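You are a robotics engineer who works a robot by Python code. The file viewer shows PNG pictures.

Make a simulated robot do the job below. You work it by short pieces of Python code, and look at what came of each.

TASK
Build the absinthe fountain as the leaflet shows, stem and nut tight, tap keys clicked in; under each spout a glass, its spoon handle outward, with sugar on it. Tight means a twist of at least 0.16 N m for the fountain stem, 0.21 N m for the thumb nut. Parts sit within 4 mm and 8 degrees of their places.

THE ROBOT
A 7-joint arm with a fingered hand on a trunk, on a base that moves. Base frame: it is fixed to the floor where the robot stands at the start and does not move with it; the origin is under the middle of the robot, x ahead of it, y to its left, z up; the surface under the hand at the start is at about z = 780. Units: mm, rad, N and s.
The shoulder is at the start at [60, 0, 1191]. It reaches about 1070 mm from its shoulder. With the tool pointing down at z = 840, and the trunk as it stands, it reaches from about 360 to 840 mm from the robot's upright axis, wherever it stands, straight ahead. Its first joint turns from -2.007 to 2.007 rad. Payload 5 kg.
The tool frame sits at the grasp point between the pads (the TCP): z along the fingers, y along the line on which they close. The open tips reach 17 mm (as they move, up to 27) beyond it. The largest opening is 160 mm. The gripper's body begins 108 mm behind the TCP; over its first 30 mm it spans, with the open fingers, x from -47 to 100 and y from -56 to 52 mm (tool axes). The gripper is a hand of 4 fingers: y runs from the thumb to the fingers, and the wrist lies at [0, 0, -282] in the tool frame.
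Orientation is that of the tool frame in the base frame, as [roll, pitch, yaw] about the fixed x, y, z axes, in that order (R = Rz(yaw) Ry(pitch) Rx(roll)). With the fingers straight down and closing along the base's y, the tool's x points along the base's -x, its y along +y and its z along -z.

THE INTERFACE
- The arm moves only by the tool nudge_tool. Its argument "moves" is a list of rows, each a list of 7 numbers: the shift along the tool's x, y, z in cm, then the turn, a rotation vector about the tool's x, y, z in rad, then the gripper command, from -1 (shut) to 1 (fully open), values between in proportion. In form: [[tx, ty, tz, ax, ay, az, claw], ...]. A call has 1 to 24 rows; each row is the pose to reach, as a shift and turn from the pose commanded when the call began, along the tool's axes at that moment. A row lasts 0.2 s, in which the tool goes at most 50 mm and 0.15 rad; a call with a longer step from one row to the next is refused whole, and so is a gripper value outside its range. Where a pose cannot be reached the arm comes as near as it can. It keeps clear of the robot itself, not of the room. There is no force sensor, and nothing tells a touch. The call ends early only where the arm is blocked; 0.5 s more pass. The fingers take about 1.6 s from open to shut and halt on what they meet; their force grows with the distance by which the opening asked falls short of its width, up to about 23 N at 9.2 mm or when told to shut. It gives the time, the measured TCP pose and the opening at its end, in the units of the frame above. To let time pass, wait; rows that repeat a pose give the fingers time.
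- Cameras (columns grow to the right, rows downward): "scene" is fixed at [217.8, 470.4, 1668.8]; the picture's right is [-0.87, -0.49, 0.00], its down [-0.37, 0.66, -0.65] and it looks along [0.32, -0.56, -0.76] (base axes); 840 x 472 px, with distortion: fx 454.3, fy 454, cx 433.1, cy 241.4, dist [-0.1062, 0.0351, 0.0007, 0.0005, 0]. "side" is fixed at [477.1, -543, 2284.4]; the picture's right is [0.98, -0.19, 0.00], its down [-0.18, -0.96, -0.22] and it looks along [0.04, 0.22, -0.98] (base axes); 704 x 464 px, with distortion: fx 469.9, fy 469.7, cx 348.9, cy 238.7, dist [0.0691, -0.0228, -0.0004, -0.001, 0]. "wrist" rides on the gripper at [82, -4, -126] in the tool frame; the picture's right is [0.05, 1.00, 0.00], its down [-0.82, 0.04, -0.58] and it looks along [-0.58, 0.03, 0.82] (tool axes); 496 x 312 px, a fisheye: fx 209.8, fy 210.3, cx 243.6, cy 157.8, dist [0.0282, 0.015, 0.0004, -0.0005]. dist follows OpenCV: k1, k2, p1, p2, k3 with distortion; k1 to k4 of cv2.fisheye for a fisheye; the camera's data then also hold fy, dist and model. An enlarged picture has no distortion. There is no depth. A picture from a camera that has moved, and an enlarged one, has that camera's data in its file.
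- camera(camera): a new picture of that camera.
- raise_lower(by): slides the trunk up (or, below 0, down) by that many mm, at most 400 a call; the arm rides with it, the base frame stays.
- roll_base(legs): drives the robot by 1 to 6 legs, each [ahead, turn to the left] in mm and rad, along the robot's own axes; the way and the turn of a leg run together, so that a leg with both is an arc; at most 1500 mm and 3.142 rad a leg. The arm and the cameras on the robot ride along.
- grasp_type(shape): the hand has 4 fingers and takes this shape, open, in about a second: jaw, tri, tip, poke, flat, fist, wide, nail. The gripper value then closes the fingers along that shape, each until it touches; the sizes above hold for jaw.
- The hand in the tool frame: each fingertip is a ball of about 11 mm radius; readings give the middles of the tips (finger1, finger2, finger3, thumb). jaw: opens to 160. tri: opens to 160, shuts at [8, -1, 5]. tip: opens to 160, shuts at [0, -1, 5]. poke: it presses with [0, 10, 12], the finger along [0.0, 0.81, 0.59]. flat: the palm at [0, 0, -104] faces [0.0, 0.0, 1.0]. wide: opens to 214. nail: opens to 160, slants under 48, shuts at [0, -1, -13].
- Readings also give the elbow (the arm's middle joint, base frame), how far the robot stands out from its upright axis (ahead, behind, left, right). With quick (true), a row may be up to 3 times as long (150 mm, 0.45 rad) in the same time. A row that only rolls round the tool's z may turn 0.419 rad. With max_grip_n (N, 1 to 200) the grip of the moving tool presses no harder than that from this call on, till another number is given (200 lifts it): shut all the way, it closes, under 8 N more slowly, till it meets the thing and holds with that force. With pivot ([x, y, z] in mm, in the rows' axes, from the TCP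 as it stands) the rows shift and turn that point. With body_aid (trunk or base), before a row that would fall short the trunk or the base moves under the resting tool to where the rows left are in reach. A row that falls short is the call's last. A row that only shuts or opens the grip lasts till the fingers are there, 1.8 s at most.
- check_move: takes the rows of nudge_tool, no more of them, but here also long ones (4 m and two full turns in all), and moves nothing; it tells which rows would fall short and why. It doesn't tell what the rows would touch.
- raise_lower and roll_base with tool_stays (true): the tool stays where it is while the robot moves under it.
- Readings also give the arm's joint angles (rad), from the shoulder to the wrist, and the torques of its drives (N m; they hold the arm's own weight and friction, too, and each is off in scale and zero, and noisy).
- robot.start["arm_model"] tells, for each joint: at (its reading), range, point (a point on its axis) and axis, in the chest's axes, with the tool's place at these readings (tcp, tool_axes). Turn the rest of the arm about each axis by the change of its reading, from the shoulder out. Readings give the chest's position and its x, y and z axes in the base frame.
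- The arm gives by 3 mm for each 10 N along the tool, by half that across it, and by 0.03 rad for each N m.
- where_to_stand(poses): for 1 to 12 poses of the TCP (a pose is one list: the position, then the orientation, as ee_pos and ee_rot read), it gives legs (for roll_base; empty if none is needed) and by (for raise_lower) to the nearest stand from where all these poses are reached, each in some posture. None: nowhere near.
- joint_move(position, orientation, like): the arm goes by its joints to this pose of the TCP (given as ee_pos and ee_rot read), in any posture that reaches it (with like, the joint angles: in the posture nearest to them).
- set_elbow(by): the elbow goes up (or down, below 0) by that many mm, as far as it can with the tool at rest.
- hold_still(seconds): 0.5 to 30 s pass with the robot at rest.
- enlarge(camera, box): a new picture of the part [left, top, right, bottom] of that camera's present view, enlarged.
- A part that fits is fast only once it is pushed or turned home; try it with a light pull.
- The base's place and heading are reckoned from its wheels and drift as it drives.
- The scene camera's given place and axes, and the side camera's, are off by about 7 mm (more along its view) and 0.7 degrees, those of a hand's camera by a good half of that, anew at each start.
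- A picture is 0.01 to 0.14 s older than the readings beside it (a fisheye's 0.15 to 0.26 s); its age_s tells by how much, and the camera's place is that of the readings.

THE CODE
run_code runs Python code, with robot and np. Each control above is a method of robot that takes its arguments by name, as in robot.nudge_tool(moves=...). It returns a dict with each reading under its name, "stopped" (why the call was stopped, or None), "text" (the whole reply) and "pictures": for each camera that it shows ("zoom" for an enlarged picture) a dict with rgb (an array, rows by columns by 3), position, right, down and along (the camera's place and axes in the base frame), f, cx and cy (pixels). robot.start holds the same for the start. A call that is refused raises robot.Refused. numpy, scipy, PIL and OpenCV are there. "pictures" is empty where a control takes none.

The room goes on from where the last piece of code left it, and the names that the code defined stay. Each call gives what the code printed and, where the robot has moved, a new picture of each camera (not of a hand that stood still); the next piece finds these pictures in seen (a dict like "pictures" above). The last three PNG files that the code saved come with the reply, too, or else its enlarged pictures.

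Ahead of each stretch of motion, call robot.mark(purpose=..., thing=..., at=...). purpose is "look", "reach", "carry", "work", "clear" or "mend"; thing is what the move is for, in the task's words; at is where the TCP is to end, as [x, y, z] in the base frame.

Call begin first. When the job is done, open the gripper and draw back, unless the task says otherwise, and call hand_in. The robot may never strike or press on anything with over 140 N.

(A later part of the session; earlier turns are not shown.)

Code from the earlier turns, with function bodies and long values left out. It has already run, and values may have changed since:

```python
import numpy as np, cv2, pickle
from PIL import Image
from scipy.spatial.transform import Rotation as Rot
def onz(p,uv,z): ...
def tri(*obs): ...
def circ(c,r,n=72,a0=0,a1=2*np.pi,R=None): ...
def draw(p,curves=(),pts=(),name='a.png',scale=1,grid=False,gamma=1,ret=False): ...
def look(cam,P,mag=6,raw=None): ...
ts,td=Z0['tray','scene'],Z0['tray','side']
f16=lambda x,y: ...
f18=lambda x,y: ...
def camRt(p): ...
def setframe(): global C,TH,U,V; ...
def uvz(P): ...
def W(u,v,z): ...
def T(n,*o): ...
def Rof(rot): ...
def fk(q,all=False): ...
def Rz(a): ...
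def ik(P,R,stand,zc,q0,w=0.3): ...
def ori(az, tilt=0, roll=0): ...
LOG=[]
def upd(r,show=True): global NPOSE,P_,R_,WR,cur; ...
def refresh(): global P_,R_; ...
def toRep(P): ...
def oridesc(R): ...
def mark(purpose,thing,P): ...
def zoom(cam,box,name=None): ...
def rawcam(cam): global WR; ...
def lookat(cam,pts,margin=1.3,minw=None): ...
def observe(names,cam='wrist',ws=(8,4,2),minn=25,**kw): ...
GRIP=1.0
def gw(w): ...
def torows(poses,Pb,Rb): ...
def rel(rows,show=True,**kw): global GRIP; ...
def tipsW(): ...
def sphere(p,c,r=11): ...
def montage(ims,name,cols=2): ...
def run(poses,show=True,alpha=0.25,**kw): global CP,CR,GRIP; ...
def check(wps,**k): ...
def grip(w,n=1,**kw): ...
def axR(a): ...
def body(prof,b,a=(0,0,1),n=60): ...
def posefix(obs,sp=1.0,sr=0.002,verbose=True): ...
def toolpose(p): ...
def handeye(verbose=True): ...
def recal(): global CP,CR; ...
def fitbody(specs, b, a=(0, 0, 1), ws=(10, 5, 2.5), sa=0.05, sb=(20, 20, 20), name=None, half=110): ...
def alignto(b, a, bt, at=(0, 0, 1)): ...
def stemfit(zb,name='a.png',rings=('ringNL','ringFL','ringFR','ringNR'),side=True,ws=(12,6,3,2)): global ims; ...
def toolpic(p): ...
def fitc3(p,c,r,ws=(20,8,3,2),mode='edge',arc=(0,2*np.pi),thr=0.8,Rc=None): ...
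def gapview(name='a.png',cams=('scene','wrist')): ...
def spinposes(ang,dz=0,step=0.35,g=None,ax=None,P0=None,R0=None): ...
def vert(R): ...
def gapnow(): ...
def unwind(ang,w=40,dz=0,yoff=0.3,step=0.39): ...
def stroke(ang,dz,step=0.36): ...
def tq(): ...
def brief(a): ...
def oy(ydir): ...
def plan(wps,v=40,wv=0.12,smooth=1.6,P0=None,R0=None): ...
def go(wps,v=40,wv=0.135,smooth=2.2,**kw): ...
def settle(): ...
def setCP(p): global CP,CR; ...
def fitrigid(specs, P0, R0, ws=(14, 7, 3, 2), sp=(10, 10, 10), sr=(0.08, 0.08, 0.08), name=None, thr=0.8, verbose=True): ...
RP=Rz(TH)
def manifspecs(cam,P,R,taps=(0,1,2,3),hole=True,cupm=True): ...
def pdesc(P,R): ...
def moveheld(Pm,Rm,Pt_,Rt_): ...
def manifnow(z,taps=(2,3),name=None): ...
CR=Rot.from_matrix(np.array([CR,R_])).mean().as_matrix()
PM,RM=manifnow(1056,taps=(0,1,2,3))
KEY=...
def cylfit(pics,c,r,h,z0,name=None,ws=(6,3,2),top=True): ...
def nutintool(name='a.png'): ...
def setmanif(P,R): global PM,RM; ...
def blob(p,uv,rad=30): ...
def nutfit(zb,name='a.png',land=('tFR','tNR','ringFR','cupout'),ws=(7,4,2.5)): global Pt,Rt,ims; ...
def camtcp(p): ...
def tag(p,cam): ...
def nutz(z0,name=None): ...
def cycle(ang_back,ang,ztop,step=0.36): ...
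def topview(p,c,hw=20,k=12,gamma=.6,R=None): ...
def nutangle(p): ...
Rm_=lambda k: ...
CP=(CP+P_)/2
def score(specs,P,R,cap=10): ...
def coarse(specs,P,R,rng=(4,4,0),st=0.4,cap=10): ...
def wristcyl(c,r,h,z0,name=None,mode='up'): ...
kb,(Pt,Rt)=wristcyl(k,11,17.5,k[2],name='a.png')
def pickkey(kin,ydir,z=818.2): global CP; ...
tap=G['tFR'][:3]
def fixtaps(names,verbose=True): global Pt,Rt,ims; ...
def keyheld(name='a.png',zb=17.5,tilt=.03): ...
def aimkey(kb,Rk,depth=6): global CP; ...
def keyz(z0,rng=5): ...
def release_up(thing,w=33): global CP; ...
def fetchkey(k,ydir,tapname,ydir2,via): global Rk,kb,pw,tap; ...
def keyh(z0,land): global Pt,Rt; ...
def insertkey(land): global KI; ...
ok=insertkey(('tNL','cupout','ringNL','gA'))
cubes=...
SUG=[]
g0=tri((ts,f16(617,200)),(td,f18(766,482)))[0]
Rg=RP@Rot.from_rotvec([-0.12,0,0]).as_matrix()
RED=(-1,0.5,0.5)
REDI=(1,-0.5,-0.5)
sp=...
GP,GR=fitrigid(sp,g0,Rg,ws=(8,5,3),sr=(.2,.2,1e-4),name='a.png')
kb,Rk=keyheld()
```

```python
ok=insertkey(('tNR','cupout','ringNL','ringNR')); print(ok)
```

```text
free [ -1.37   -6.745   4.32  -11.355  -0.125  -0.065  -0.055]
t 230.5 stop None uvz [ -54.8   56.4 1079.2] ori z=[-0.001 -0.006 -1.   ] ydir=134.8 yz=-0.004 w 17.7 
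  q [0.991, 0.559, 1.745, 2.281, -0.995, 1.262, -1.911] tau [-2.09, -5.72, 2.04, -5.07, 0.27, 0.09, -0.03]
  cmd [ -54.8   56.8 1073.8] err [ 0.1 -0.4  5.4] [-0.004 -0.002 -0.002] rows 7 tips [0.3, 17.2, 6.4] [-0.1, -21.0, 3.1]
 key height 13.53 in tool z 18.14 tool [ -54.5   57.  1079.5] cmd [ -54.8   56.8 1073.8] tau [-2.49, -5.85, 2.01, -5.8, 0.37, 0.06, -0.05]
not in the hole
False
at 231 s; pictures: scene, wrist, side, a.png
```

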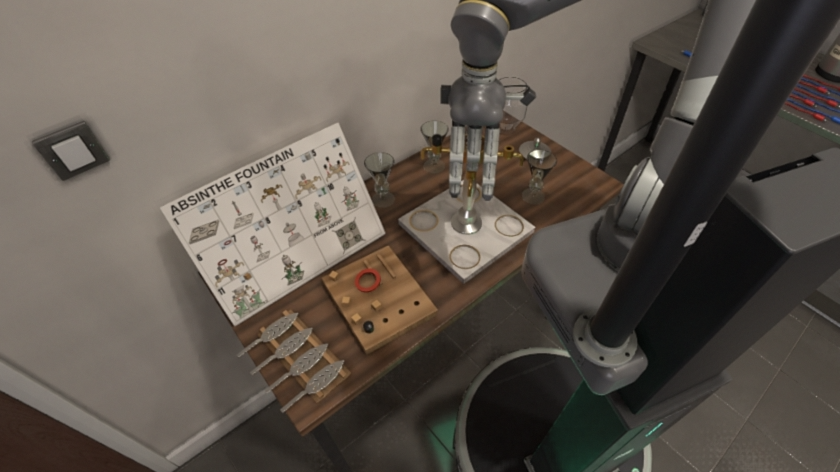

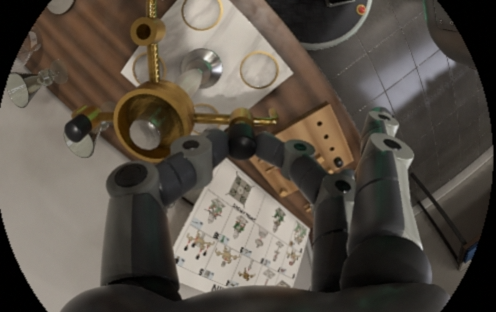

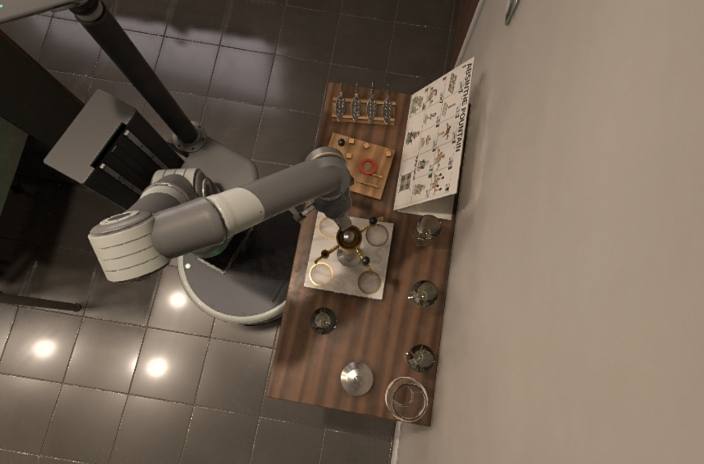

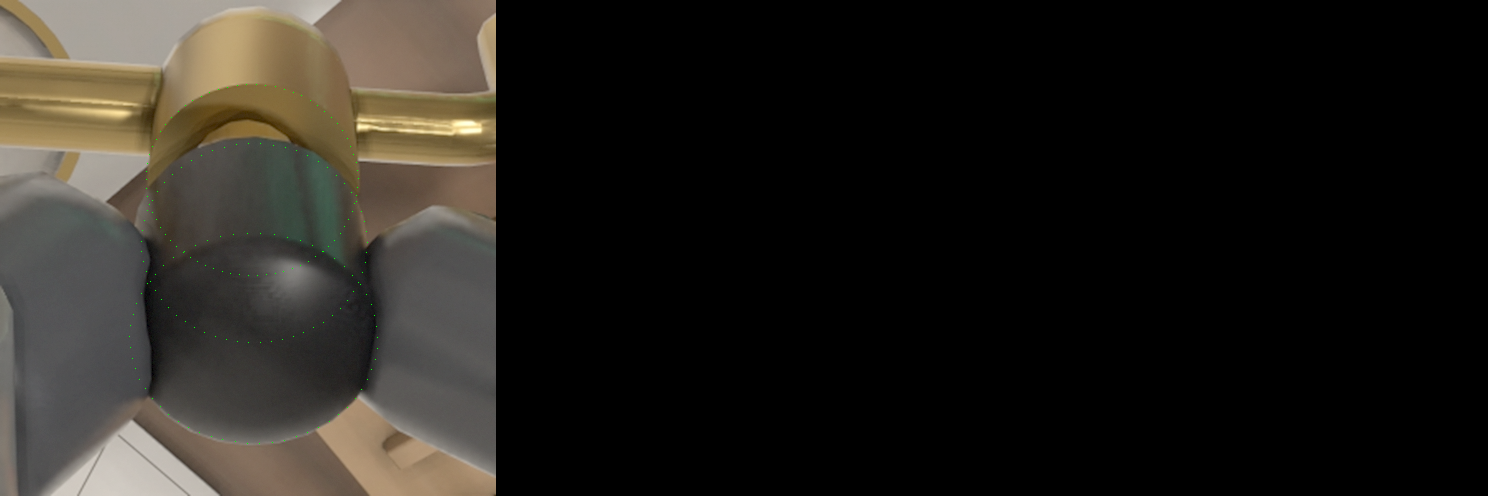

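```python
p=lookat('wrist',np.vstack([circ(tap,12),circ(tap+[0,0,30],12)]),1.2,40); b=tap+[0,0,13.5]
sp=[(p,(0,0,17.5),11,'edge',(120,240)),(p,(0,0,0),11,'edge',(-85,85))]
b,Rk=fitrigid(sp,b,np.eye(3),ws=(9,5,2.5),sr=(.08,.08,1e-4),sp=(3,3,.5)); print(pdesc(b,Rk),'in tool',((b-Pt)@Rt).round(2),(Rk[:,2]@Rt).round(3))
tip=b-14*Rk[:,2]; print('tip-hole in tool axes',(tip-tap)@Rt)
ps=look('scene',tap,12); cv=body([(17.5,11),(0,11),(-14,5.5)],b,Rk[:,2])+[circ(tap,6)]
montage([draw(q,cv,ret=True,gamma=.6,scale=s) for q,s in ((p,1.6),(ps,1.1))],'a.png')
```

```text
inliers wr:35/40 wr:31/41
uvz [ -54.44   54.91 1063.35] lean [-0.006  0.066] yaw 20.47 in tool [ 1.37 -1.44 16.2 ] [-0.037  0.047 -0.998]
tip-hole in tool axes [ 2.414 -1.068 -1.51 ]
at 231 s; pictures: a.png
```

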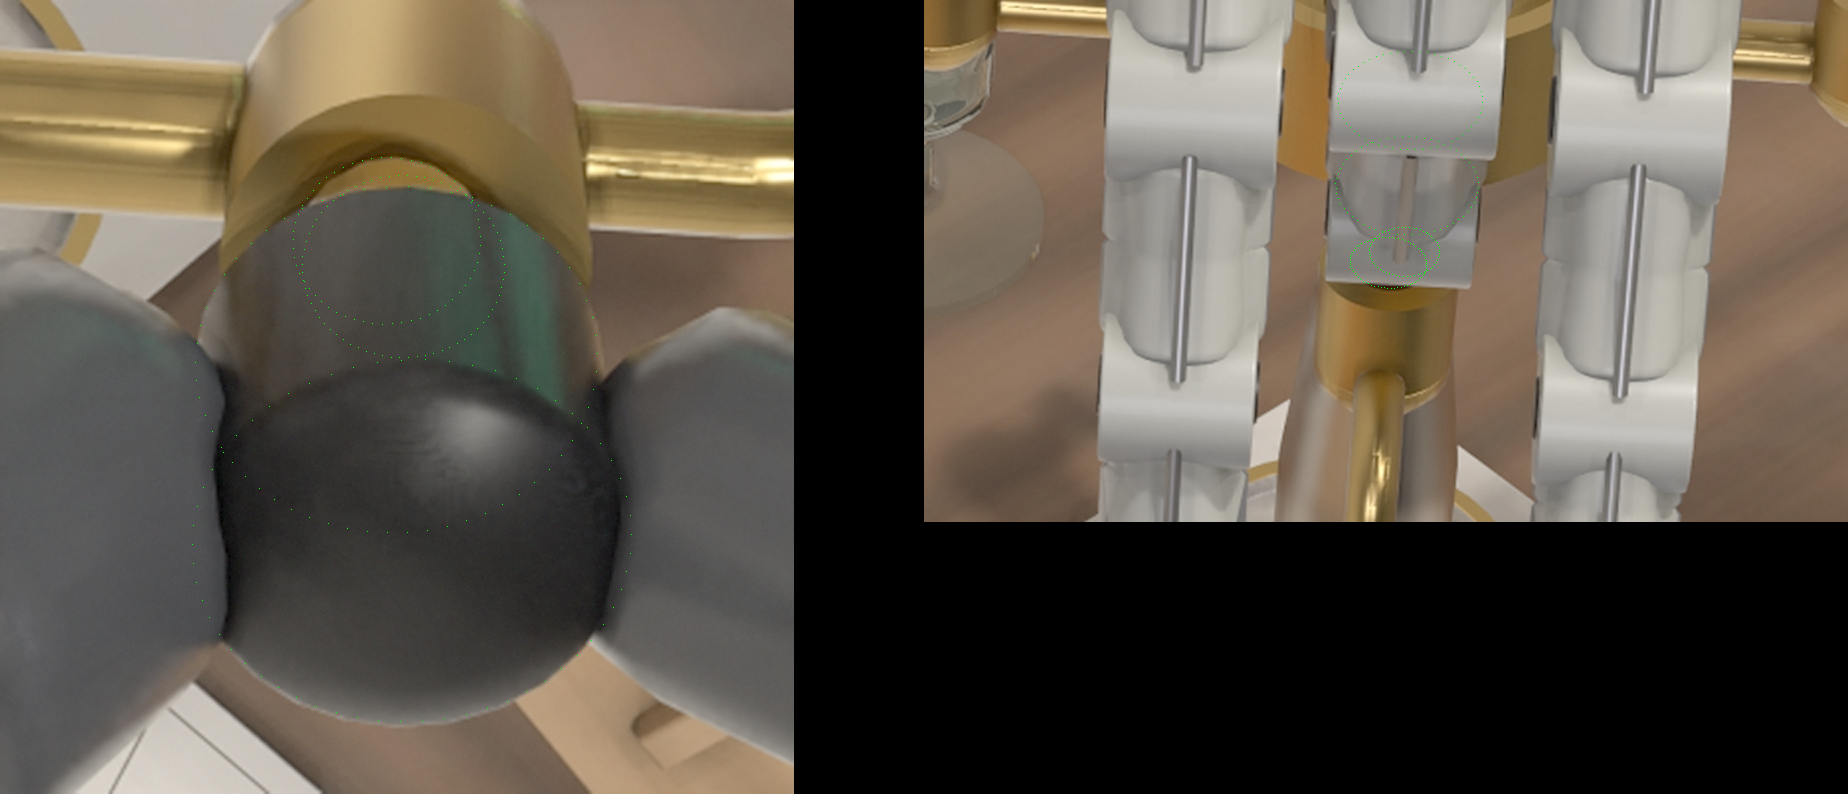

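```python
def finishkey(h,land):
    mark('work','tap key',CP-[0,0,h+5])
    zn=CP-[0,0,h]+[0,0,np.clip(Pt[2]-CP[2]-0.5,0,3)*0.6]
    go([(zn-[0,0,5.5],None,0,3.5)],alpha=0,show=False); settle(); h=keyh(1,land)
    if h>1.3: print('not home'); montage(KI,'a.png',3); return False
    run([(zn-[0,0,3],CR,-1),(zn+[0,0,1],CR,-1),(zn+[0,0,2.7],CR,-1)],alpha=0,show=False); settle(); h=keyh(1,land)
    montage(KI,'a.png',3); return h<1.1
land=('tNR','cupout','ringNL','ringNR'); KI=[]
d=Rt@[-1.5,0.7,0]; z0=CP.copy(); mark('mend','tap key',z0+d)
run([(z0+[0,0,4.5],CR,-1),(z0+[0,0,7.5]+.6*d,CR,-1),(z0+[0,0,7]+d,CR,-1),(z0+[0,0,4.5]+d,CR,-1),(z0+[0,0,2]+d,CR,-1),(z0+[0,0,0.5]+d,CR,-1)],alpha=0); settle()
h=keyh(10,land)
if h<12: print(finishkey(h,land))
else: montage(KI,'a.png',3)
```

```text
t 232.5 stop None uvz [ -53.1   58.6 1074.3] ori z=[-0.002 -0.005 -1.   ] ydir=134.8 yz=-0.002 w 17.3 
  q [0.983, 0.56, 1.735, 2.285, -0.995, 1.251, -1.904] tau [-1.69, -6.82, 3.7, -10.05, -0.16, 0.14, -0.13]
  cmd [ -54.2   58.4 1074.3] err [1.1 0.2 0. ] [-0.003 -0.001 -0.002] rows 6 tips [0.3, 17.2, 6.4] [-0.1, -21.0, 3.1]
 key height 10.49 in tool z 17.30 tool [ -54.3   58.6 1075.6] cmd [ -54.2   58.4 1074.3] tau [-1.37, -7.31, 3.69, -9.39, -0.16, -0.03, -0.03]
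 key height -0.00 in tool z 15.89 tool [ -53.8   58.3 1063.7] cmd [ -54.2   58.4 1058.8] tau [-1.38, -5.78, 2.02, -6.75, -0.07, -0.31, -0.03]
 key height -1.61 in tool z 19.27 tool [ -54.5   58.7 1065.5] cmd [ -54.2   58.4 1067. ] tau [-2.33, -6.78, 6.42, -11.71, 0.46, 0.1, -0.04]
True
at 236 s; pictures: scene, wrist, side, a.png
```

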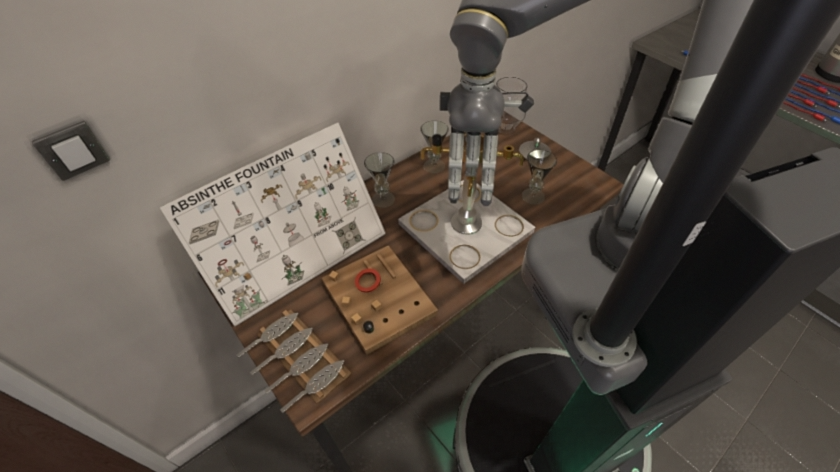

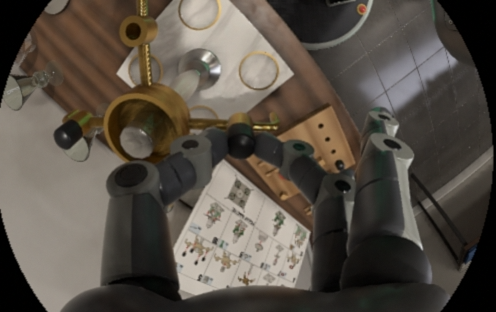

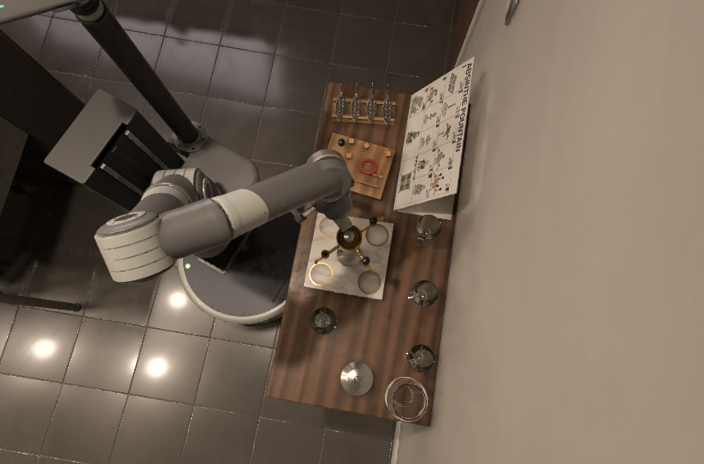

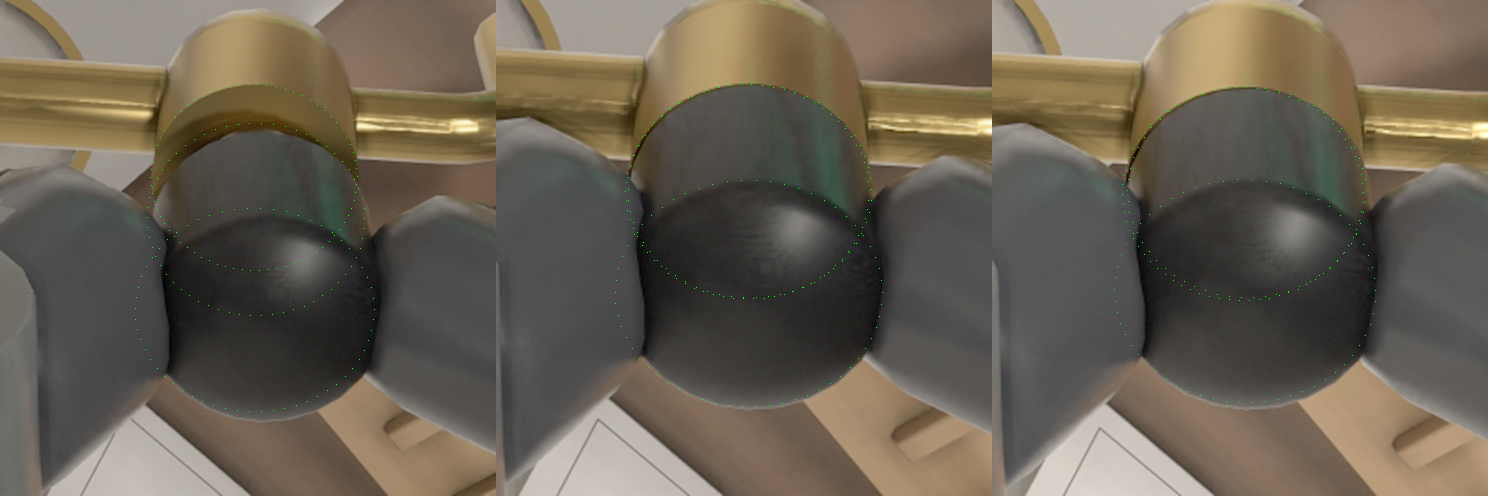

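```python
def force(tau,tau0,q):
    p,R,pts,axs=fk(np.array(q),True); J=np.array([np.cross(a,p-c)/1000 for a,c in zip(axs,pts)])
    w=1/np.array([.5,.6,.4,.4,.1,.1,.05]); F=np.linalg.lstsq(J*w[:,None],(np.array(tau)-tau0)*w,rcond=None)[0]
    return F   # force that the hand puts on the thing, chest axes
tau0=np.array([-1.37,-6.745,4.32,-11.355,-0.125,-0.065,-0.055])
for l in LOG[-6:]: print(force(l['joint torques'],tau0,l['joint angles']).round(1))
```

```text
[-0.4 -0.7 -3.1]
[-0.1 -0.2 -5.4]
[ -0.5   1.4 -15.1]
[  0.1   1.1 -16.1]
[-2.3  1.   3.3]
[-2.3  1.4  5.2]
at 236 s; pictures: none, as the robot has not moved
```

```python
KI=[]; run([(CP+[0,0,1.1],CR,-1)],alpha=0,show=False); settle(); h=keyh(1,land)
print([force(l['joint torques'],tau0,l['joint angles']).round(1) for l in LOG[-2:]]); montage(KI,'c.png',2)
if h<1:
    CP0=CP.copy(); mark('clear','tap key',CP+[0,0,30]); run([(CP-[0,0,2.5],CR,gw(33))],alpha=0,show=False); CP=0.5*(CP+P_)
    fetchkey(KEY[0],128,'tNR',135,[(W(-65,150,1110),None,34),(W(-85,330,1010),oy(128),34)])
    fixtaps(('tNR','ringNR','cupout','gD')); kb,Rk=keyheld(); print('tap',uvz(tap))
```

```text
key height 0.04 in tool z 18.18 tool [ -54.4   58.7 1066.1] cmd [ -54.2   58.4 1068.1] tau [-1.76, -6.74, 6.02, -12.26, 0.1, 0.01, -0.04]
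[array([-1.1,  0.4,  5.1]), array([-1. ,  0.6,  5.3])]
t 241.8 stop None uvz [-90.4 372.6 850. ] ori z=[ 0.001  0.    -1.   ] ydir=128.2 yz=-0.001 w 33.9 
  q [-0.524, 0.902, 0.824, 1.995, -1.257, 0.857, -0.798] tau [-2.54, -20.32, 5.88, -7.03, -0.16, -0.23, -0.1]
  cmd [-91.  372.6 850. ] err [ 0.6 -0.   0. ] [ 0.    -0.001  0.004] rows 17 tips [0.1, 26.6, 5.7] [0.3, -30.0, 3.7]
  inliers wr:45/48 wr:40/48
key in tool [ 0.96  -1.948 48.493]
t 243.5 stop None uvz [-90.6 372.7 820.6] ori z=[ 0.002 -0.001 -1.   ] ydir=128.2 yz=-0.002 w 32.4 
  q [-0.56, 0.953, 0.77, 1.979, -1.299, 0.812, -0.747] tau [-2.67, -19.94, 5.05, -6.52, -0.23, -0.53, -0.09]
  cmd [-90.8 371.6 818.4] err [0.2 1.1 2.2] [-0.001 -0.002  0.003] rows 6 tips [0.2, 26.3, 5.8] [-0.3, -29.5, 4.7]
t 244.2 stop None uvz [-90.3 370.8 820.5] ori z=[ 0.004 -0.003 -1.   ] ydir=128.0 yz=-0.005 w 20.2 
  q [-0.562, 0.951, 0.768, 1.979, -1.299, 0.813, -0.745] tau [-2.92, -19.94, 5.61, -5.55, 0.02, -0.54, -0.1]
  cmd [-90.8 371.6 818.4] err [ 0.4 -0.9  2.1] [-0.003 -0.004  0.   ] rows 1 tips [0.5, 18.6, 6.3] [0.6, -24.3, 4.7]
t 249.3 stop None uvz [ -57.4  -53.2 1092.7] ori z=[-0.002 -0.004 -1.   ] ydir=134.8 yz=-0.002 w 18.0 
  q [1.283, 0.71, 1.82, 2.265, -1.154, 1.426, -2.168] tau [-1.52, -8.27, 5.66, -10.33, -0.18, -0.15, -0.08]
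  cmd [ -55.9  -54.5 1091.9] err [-1.5  1.3  0.8] [-0.004  0.002 -0.003] rows 23 tips [0.3, 16.2, 6.3] [-0.1, -21.2, 3.1]
tNR wrist d [ 1.1 -0.6] dr -0.02 60 0.25
ringNR wrist d [ 1.3 -0.5] dr 0.04 86 0.18
cupout wrist d [ 1.3 -0.3] dr 0.16 76 0.28
gD wrist d [ 0.6 -0.8] dr -0.02 66 0.42
posefix p141 [ 0.9 -0.4  0.2  1.4  0.5 -0.1] rms 0.52
tool [ -57.02  -54.   1092.8 ] reading [ -57.24  -53.37 1092.5 ] cmd [ -56.26  -54.2  1092.12]
  inliers wr:41/47 wr:34/35
key base uvz [ -57.01  -56.12 1075.71] lean [-0.051 -0.02 ] yaw -135.07 in tool [ 1.41 -1.5  17.09] [ 0.055  0.022 -0.998]
tap [ -55.88   -54.533 1047.924]
at 250 s; pictures: scene, wrist, side, c.png, b.png, a.png
```

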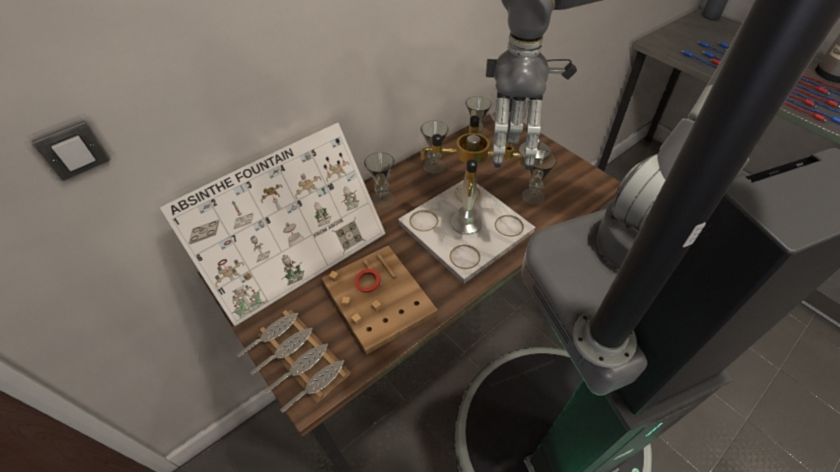

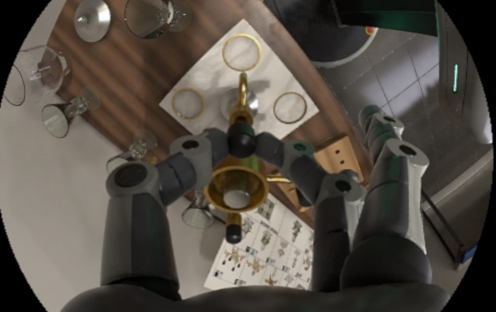

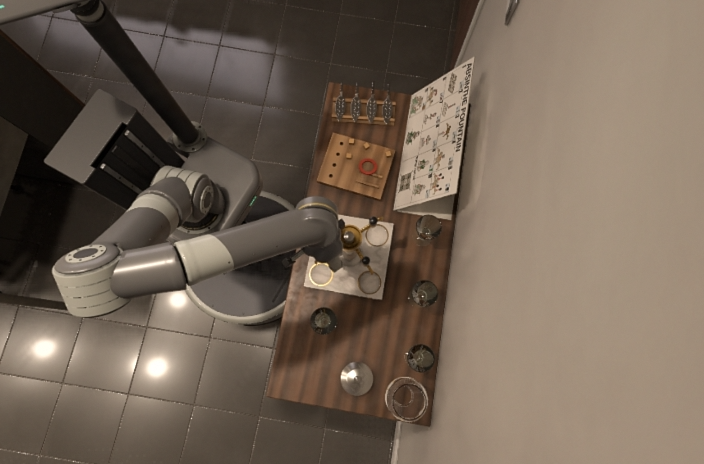

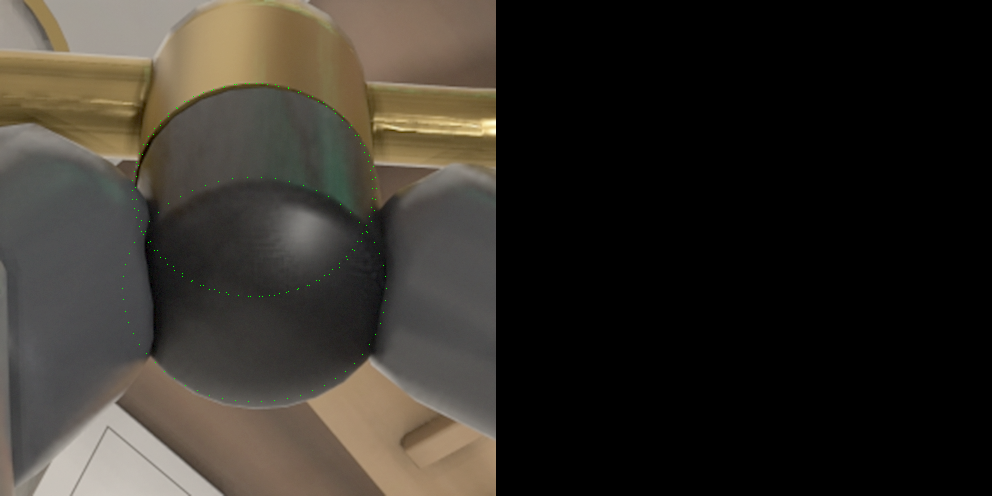

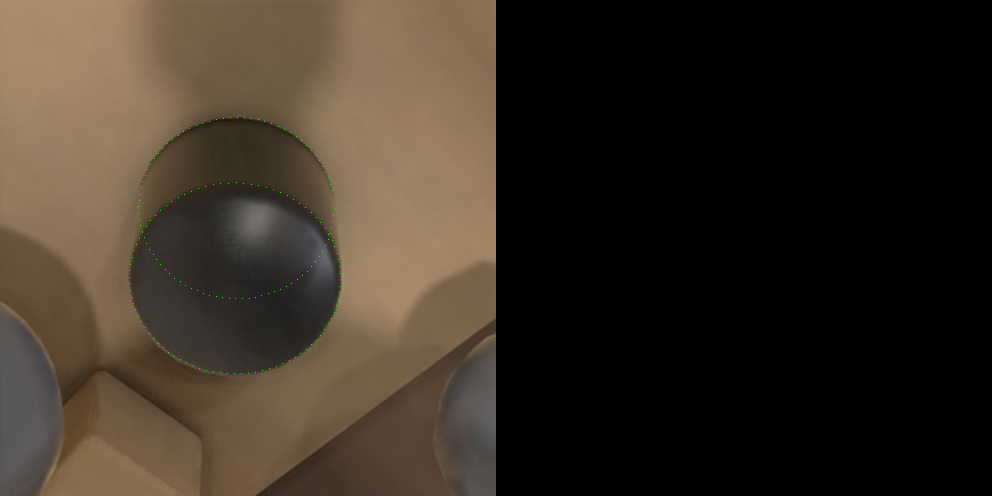

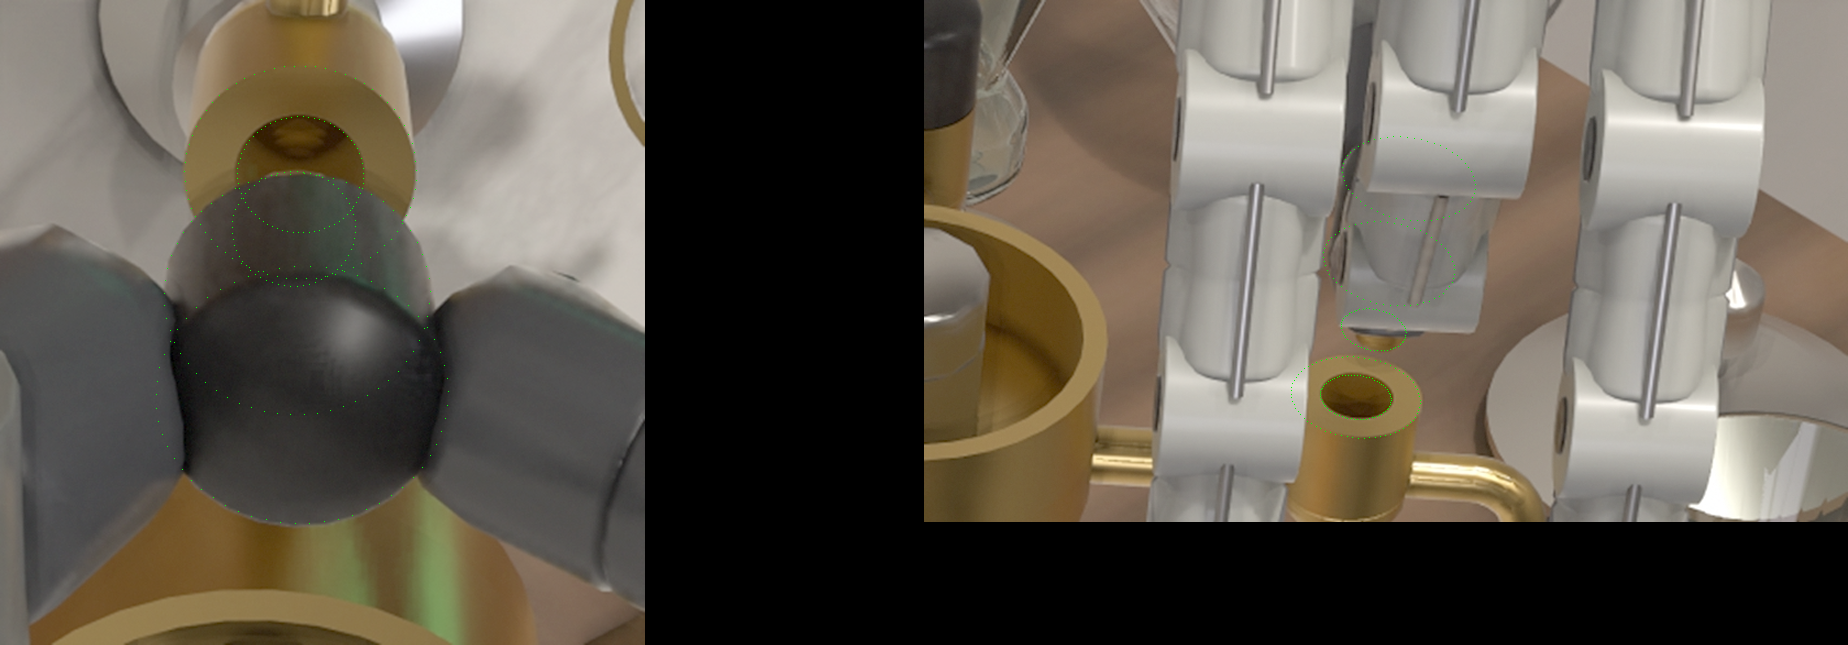

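```python
def aimkey(kb,Rk,depth=6):
    a_=Rk[:,2]*[.7,.7,1]; a_/=np.linalg.norm(a_); tip=kb-14*Rk[:,2]; dR=axR(a_).T
    Pn=np.r_[tap[:2],tap[2]+4]+dR@(CP-tip); Rn=dR@CR
    mark('carry','tap key',Pn-[0,0,19])
    go([(Pn,Rn,0,7),(Pn-[0,0,4+depth],None,0,4)],alpha=0); settle()
land=('tNR','ringNR','cupout','ringFR','ringNL'); land=('ringNR','cupout','ringFR','ringNL','gD'); KI=[]
tau0=np.mean([l['joint torques'] for l in LOG[-2:]],0)
aimkey(kb,Rk,depth=5); h=keyh(10,land); print(force(cur['joint torques'],tau0,cur['joint angles']))
if h<12: print(finishkey(h,land))
else: montage(KI,'a.png',3)
print([force(l['joint torques'],tau0,l['joint angles']).round(1) for l in LOG[-4:]])
```

```text
t 251.3 stop None uvz [ -55.4  -51.8 1074.6] ori z=[-0.033 -0.018 -0.999] ydir=134.9 yz=0.011 w 18.4 
  q [1.206, 0.696, 1.735, 2.264, -1.162, 1.405, -2.143] tau [-1.47, -8.62, 4.81, -8.41, -0.2, 0.1, -0.1]
  cmd [ -54.8  -52.5 1073.3] err [-0.6  0.7  1.3] [-0.003 -0.004 -0.001] rows 6 tips [-0.1, 16.7, 4.0] [-0.1, -21.2, 3.1]
 key height 10.11 in tool z 16.34 tool [ -54.8  -51.7 1074.3] cmd [ -54.8  -52.5 1073.3] tau [-1.24, -8.62, 4.41, -8.98, -0.22, 0.17, -0.05]
[-0.817 -1.523 -3.761]
 key height 0.95 in tool z 14.53 tool [ -54.6  -51.7 1063.3] cmd [ -54.8  -52.5 1058. ] tau [-1.93, -7.42, 3.01, -5.3, 0.14, -0.44, -0.17]
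 key height -0.17 in tool z 16.65 tool [ -54.9  -51.9 1064.3] cmd [ -54.8  -52.5 1066.2] tau [-2.37, -8.81, 5.97, -10.19, -0.06, 0.13, -0.06]
True
[array([ -0.9,   1.6, -16.2]), array([ -0.5,   1.6, -16.8]), array([-1.7, -0.9,  2.2]), array([-1. , -0.4,  1.3])]
at 255 s; pictures: scene, wrist, side, a.png
```

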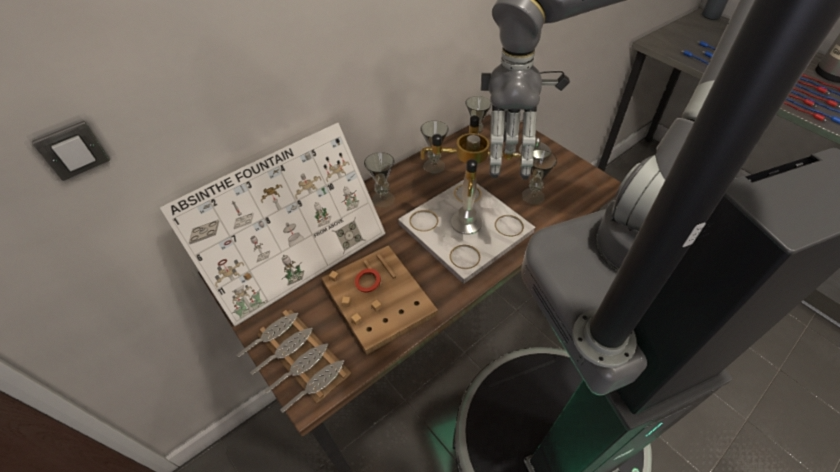

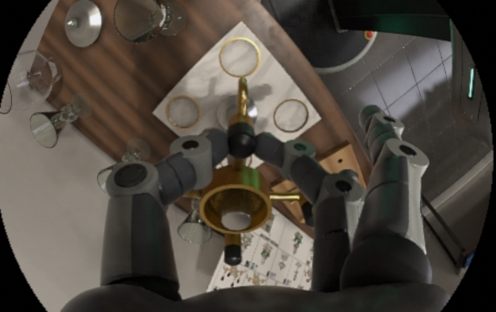

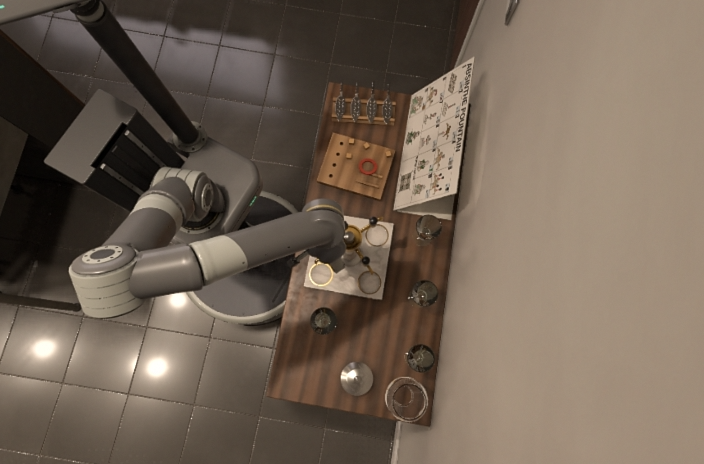

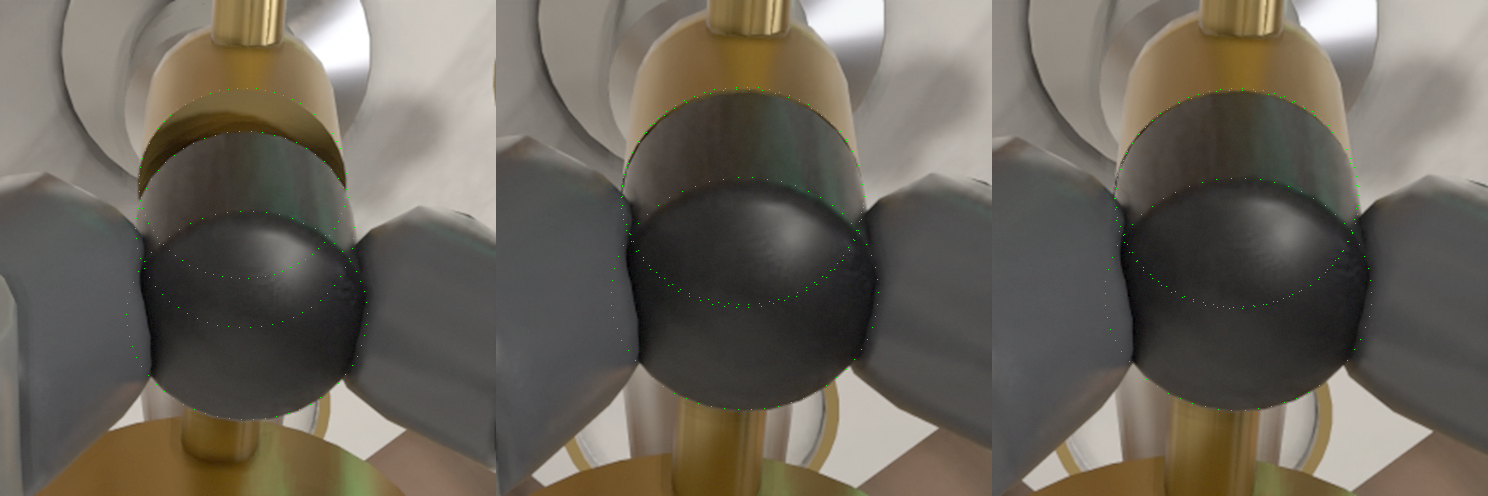

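```python
KI=[]; run([(CP+[0,0,1.6],CR,-1)],alpha=0,show=False); settle(); h=keyh(1,land)
print([force(l['joint torques'],tau0,l['joint angles']).round(1) for l in LOG[-2:]])
if h<1:
    mark('clear','tap key',CP+[0,0,30]); run([(CP-[0,0,3],CR,gw(33))],alpha=0,show=False); CP=0.5*(CP+P_)
    RG=axR(GR[:,2])@oy(180); gc=GP-2.5*GR[:,2]
    hov=gc-42*RG[:,2]; mark('reach','gasket',hov)
    go([(CP+[0,0,45],None,34,20),(W(-40,170,1115),oy(160),60),(hov-60*RG[:,2],RG,76),(hov,None,76,22)]); settle()
    pw=lookat('wrist',circ(GP,32),1.3)
    sp=[(pw,(0,0,0),30,RED,(90,270)),(pw,(0,0,0),20.5,REDI,(-70,70)),(pw,(0,0,-5),30,RED,(-70,70))]
    P2,R2=fitrigid(sp,GP,GR,ws=(20,10,5,3),sr=(.02,.02,1e-4),sp=(4,4,.5)); print(pdesc(P2,R2),pdesc(GP,GR))
    Pt,Rt=toolpose(pw); print('in tool',(P2-Pt)@Rt,R2[:,2]@Rt)
    ps=look('scene',PM,5)
    montage([draw(pw,[circ(P2+R2@np.array(s[1]),s[2],R=R2) for s in sp],ret=True),ps['rgb'],KI[0]],'a.png',3)
```

```text
key height -0.28 in tool z 17.28 tool [ -55.   -52.  1064.9] cmd [ -54.8  -52.5 1067.8] tau [-1.37, -9.72, 7.59, -12.58, -0.26, 0.08, -0.05]
[array([-1. , -1.5,  9.2]), array([-0.2, -1. ,  9.2])]
t 261.1 stop None uvz [ 10.5 308.4 848.5] ori z=[ 0.004 -0.174 -0.985] ydir=-180.0 yz=-0.004 w 74.9 
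  q [-0.361, 1.068, 0.922, 1.784, -1.471, 1.264, -2.012] tau [-1.6, -23.98, 8.11, -5.9, -0.08, 0.14, -0.02]
  cmd [ 11.3 309.8 849.2] err [-0.9 -1.3 -0.7] [-0.003 -0.002  0.   ] rows 20 tips [0.6, 47.7, 6.0] [0.0, -50.3, 4.5]
  inliers wr:25/45 wr:31/48 wr:34/47
uvz [  9.83 301.07 810.75] lean [0.032 0.137] yaw 0.03 uvz [ 11.41 303.01 810.31] lean [-0.001  0.172] yaw 0.00
in tool [ 1.063  0.719 37.189] [ 0.036 -0.034 -0.999]
at 262 s; pictures: scene, wrist, side, a.png
```

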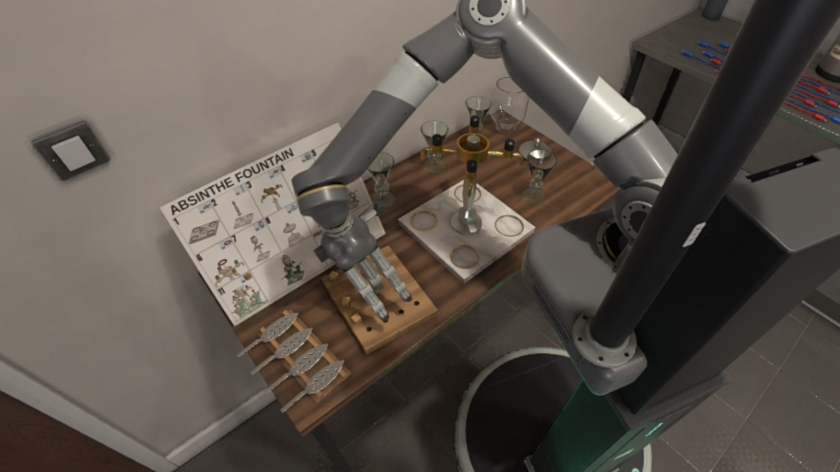

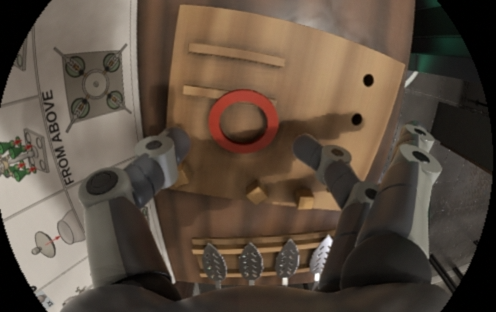

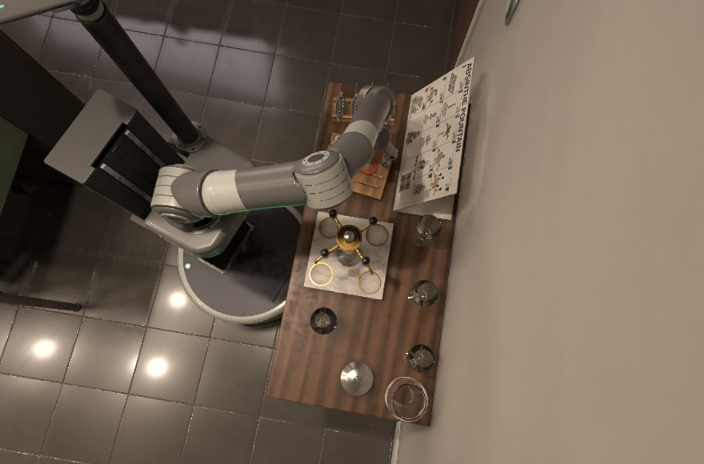

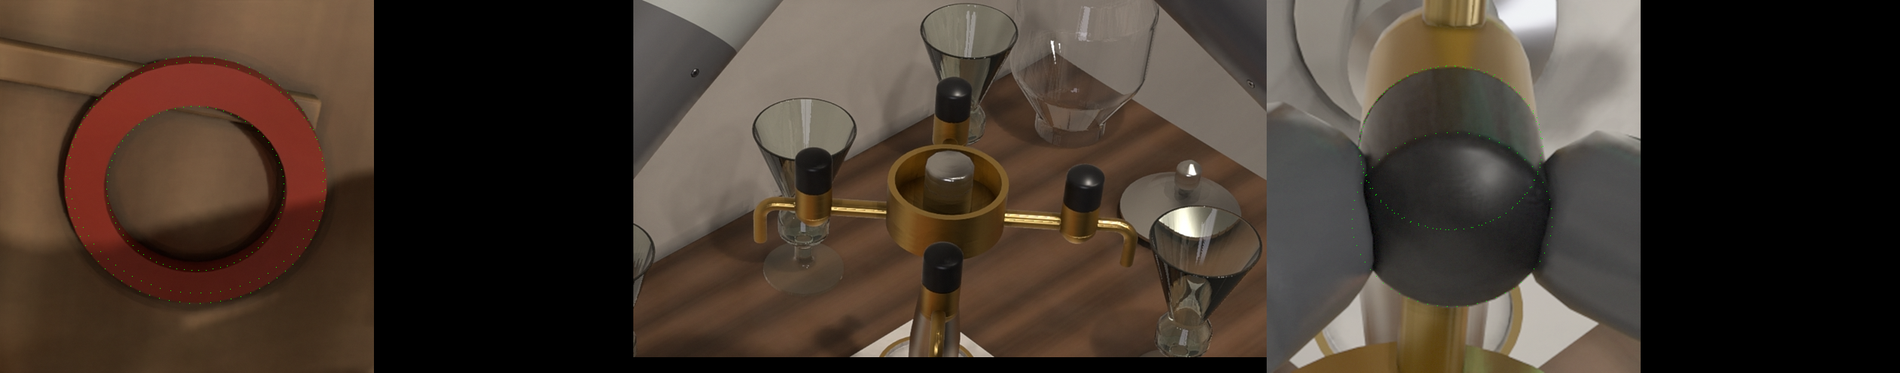

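```python
import inspect
print(CP,uvz(CP),P_,GRIP)
```

```text
[641.325  18.904 849.04 ] [ 11.131 309.447 849.04 ] [640.465  18.096 848.2  ] -0.05000000000000005
at 262 s; pictures: none, as the robot has not moved
```

```python
print(GP,uvz(GP),GR, uvz(gc))
pw=look('wrist',gc,3)
ps_=look('scene',gc,6); pd_=look('side',gc,6)
cs=[circ(GP,30,90,R=GR),circ(GP,20.5,90,R=GR)]
montage([draw(q,cs,ret=True,gamma=.8) for q in (pw,ps_,pd_)]+[Image.fromarray(rawcam('wrist')['rgb']).resize((992,624))],'a.png',2)
print(RED,REDI)
```

```text
[639.326  12.774 810.306] [ 11.405 303.005 810.306] [[ 0.937  0.345  0.059]
 [-0.35   0.923  0.161]
 [ 0.001 -0.172  0.985]] [ 11.409 302.576 807.843]
Traceback (most recent call last):
  File "code92", line 5, in <module>
    montage([draw(q,cs,ret=True,gamma=.8) for q in (pw,ps_,pd_)]+[Image.fromarray(rawcam('wrist')['rgb']).resize((992,624))],'a.png',2)
    ~~~~~~~^^^^^^^^^^^^^^^^^^^^^^^^^^^^^^^^^^^^^^^^^^^^^^^^^^^^^^^^^^^^^^^^^^^^^^^^^^^^^^^^^^^^^^^^^^^^^^^^^^^^^^^^^^^^^^^^^^^^^^^^^^^^
  File "code25", line 4, in montage
    _m(ims,name,cols); im=Image.open(name)
    ~~^^^^^^^^^^^^^^^
AttributeError: 'Image' object has no attribute 'shape'. Did you mean: 'save'?
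at 262 s; pictures: 704_zoom.png, 705_zoom.png, 706_zoom.png
```

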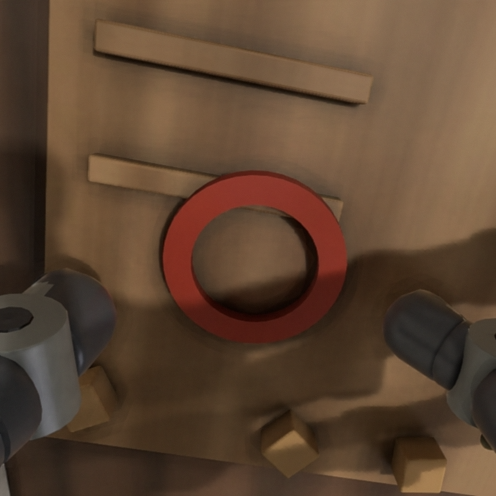

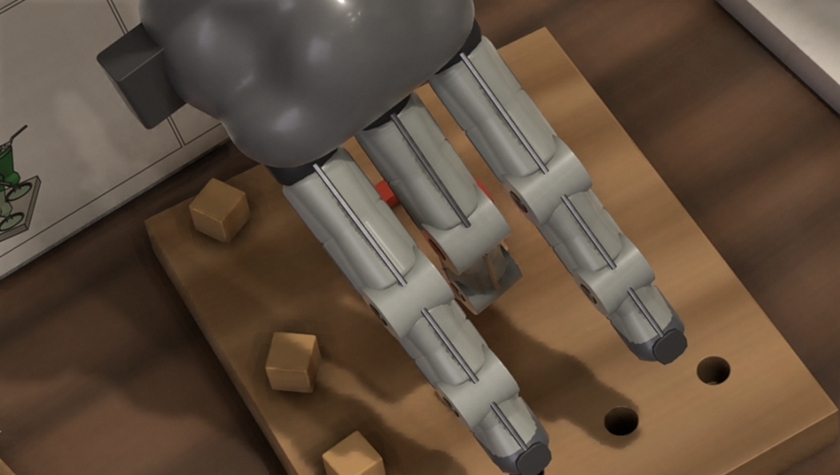

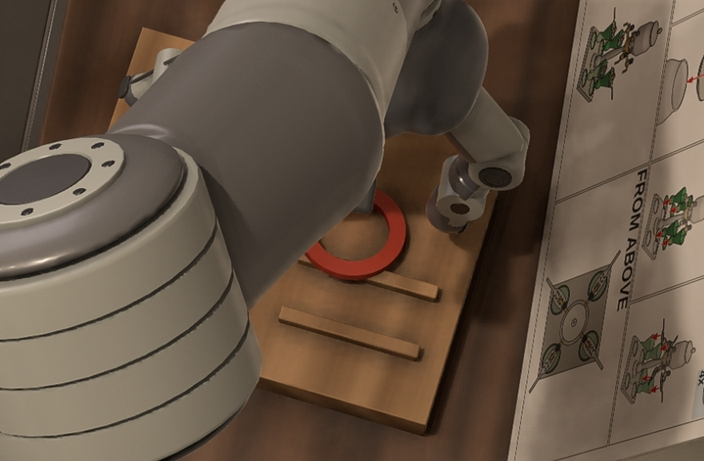

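```python
tp=toolpic(pw)
P0=np.array([1.06,0.72,37.2]); R0=np.diag([-1.,1,-1])
specs=[(tp,(0,0,0),30,RED,(100,260)),(tp,(0,0,0),20.5,REDI,(-80,80)),(tp,(0,0,-5),30,RED,(-60,60)),(tp,(0,0,-5),20.5,REDI,(130,230))]
Pg,Rg=fitrigid(specs,P0,R0,sp=(4,4,2),sr=(.02,.02,.02),name='a.png'); print(Pg.round(2),Rg[:,2].round(3))
print('by fixed',(R_.T@(GP-P_)).round(2),(R_.T@GR[:,2]).round(3))
print(cur['fingertips'],[ (R_.T@(np.array(f)-P_)).round(1) for f in cur['fingertips']])
```

```text
inliers to:46/48 to:36/48 to:40/48 to:29/46
[ 1.51  0.39 35.65] [ 0.005 -0.037 -0.999]
by fixed [-1.22 -0.66 38.26] [ 0.001 -0.002 -1.   ]
[[29.9, 124.8, -15.4], [0.6, 47.7, 6.0], [-30.2, 125.1, -15.8], [0.0, -50.3, 4.5]] [array([-36.3, 612.4, 868.2]), array([ 48.7, 612.7, 861.3]), array([-15.9, 668.8, 871.9]), array([139. , 579. , 878.7])]
at 262 s; pictures: a.png
```

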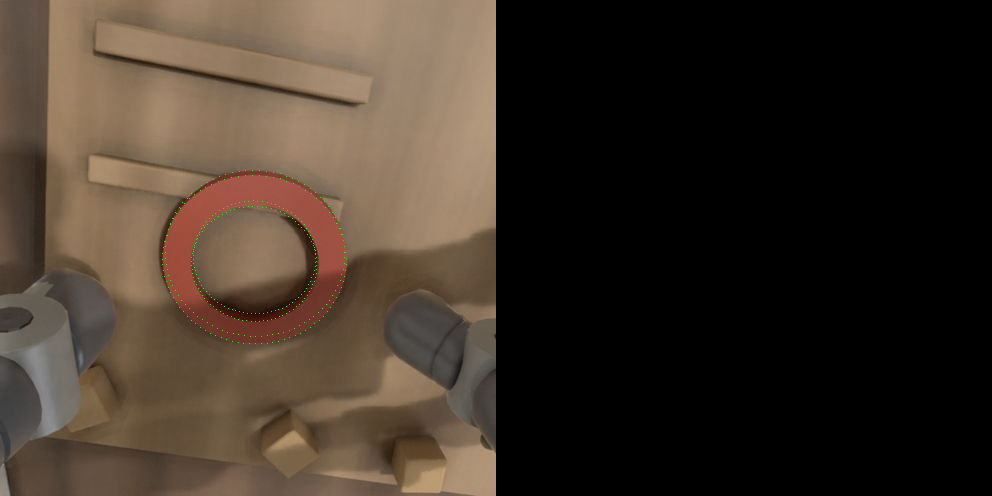

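```python
Pn=P_+R_@np.array([0.3,1.0,37.0+2.5-10.5])
print(uvz(Pn))
mark('reach','red gasket',Pn)
go([(Pn,RG,70,10)])
grip(53,max_grip_n=8); settle(); print(cur['width'],cur['fingertips'],uvz(P_))
pw=look('wrist',P_+R_@[0,0,10],3); tp=toolpic(pw)
specs=[(tp,(0,0,0),30,RED,(130,230)),(tp,(0,0,0),20.5,REDI,(-80,80)),(tp,(0,0,-5),30,RED,(-50,50)),(tp,(0,0,-5),20.5,REDI,(130,230))]
Pg,Rg=fitrigid(specs,np.array([.3,-1,8]),R0,sp=(4,4,3),sr=(.06,.06,.02),name='a.png'); print(Pg.round(2),Rg[:,2].round(3))
```

```text
[  9.711 303.101 819.681]
t 263.3 stop None uvz [  8.7 303.2 821.2] ori z=[ 0.004 -0.172 -0.985] ydir=180.0 yz=-0.005 w 68.9 
  q [-0.361, 1.119, 0.899, 1.785, -1.518, 1.23, -1.972] tau [-1.86, -22.1, 6.56, -4.72, 0.17, 0.31, -0.15]
  cmd [  9.7 303.1 819.7] err [-1.   0.1  1.5] [-0.001 -0.003 -0.001] rows 6 tips [0.8, 43.8, 6.2] [-0.2, -48.0, 5.1]
t 264.0 stop None uvz [  8.8 303.2 821.3] ori z=[-0.001 -0.172 -0.985] ydir=180.0 yz=0.001 w 60.6 
  q [-0.361, 1.119, 0.899, 1.784, -1.515, 1.232, -1.976] tau [-1.74, -22.71, 5.94, -4.88, -0.38, -0.16, -0.05]
  cmd [  9.5 303.1 820.1] err [-0.6  0.   1.2] [-0.001  0.003 -0.   ] rows 1 tips [-0.3, 41.1, 5.9] [0.3, -43.0, 4.3]
53.6 [[30.2, 111.9, -5.1], [0.3, 34.5, 6.1], [-29.7, 113.1, -5.5], [0.6, -40.5, 3.8]] [  9.316 301.858 821.4  ]
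  inliers to:48/48 to:29/46 to:44/48 to:36/42
[ 0.78 -2.39  8.13] [ 0.014 -0.043 -0.999]
at 264 s; pictures: scene, wrist, side, a.png
```

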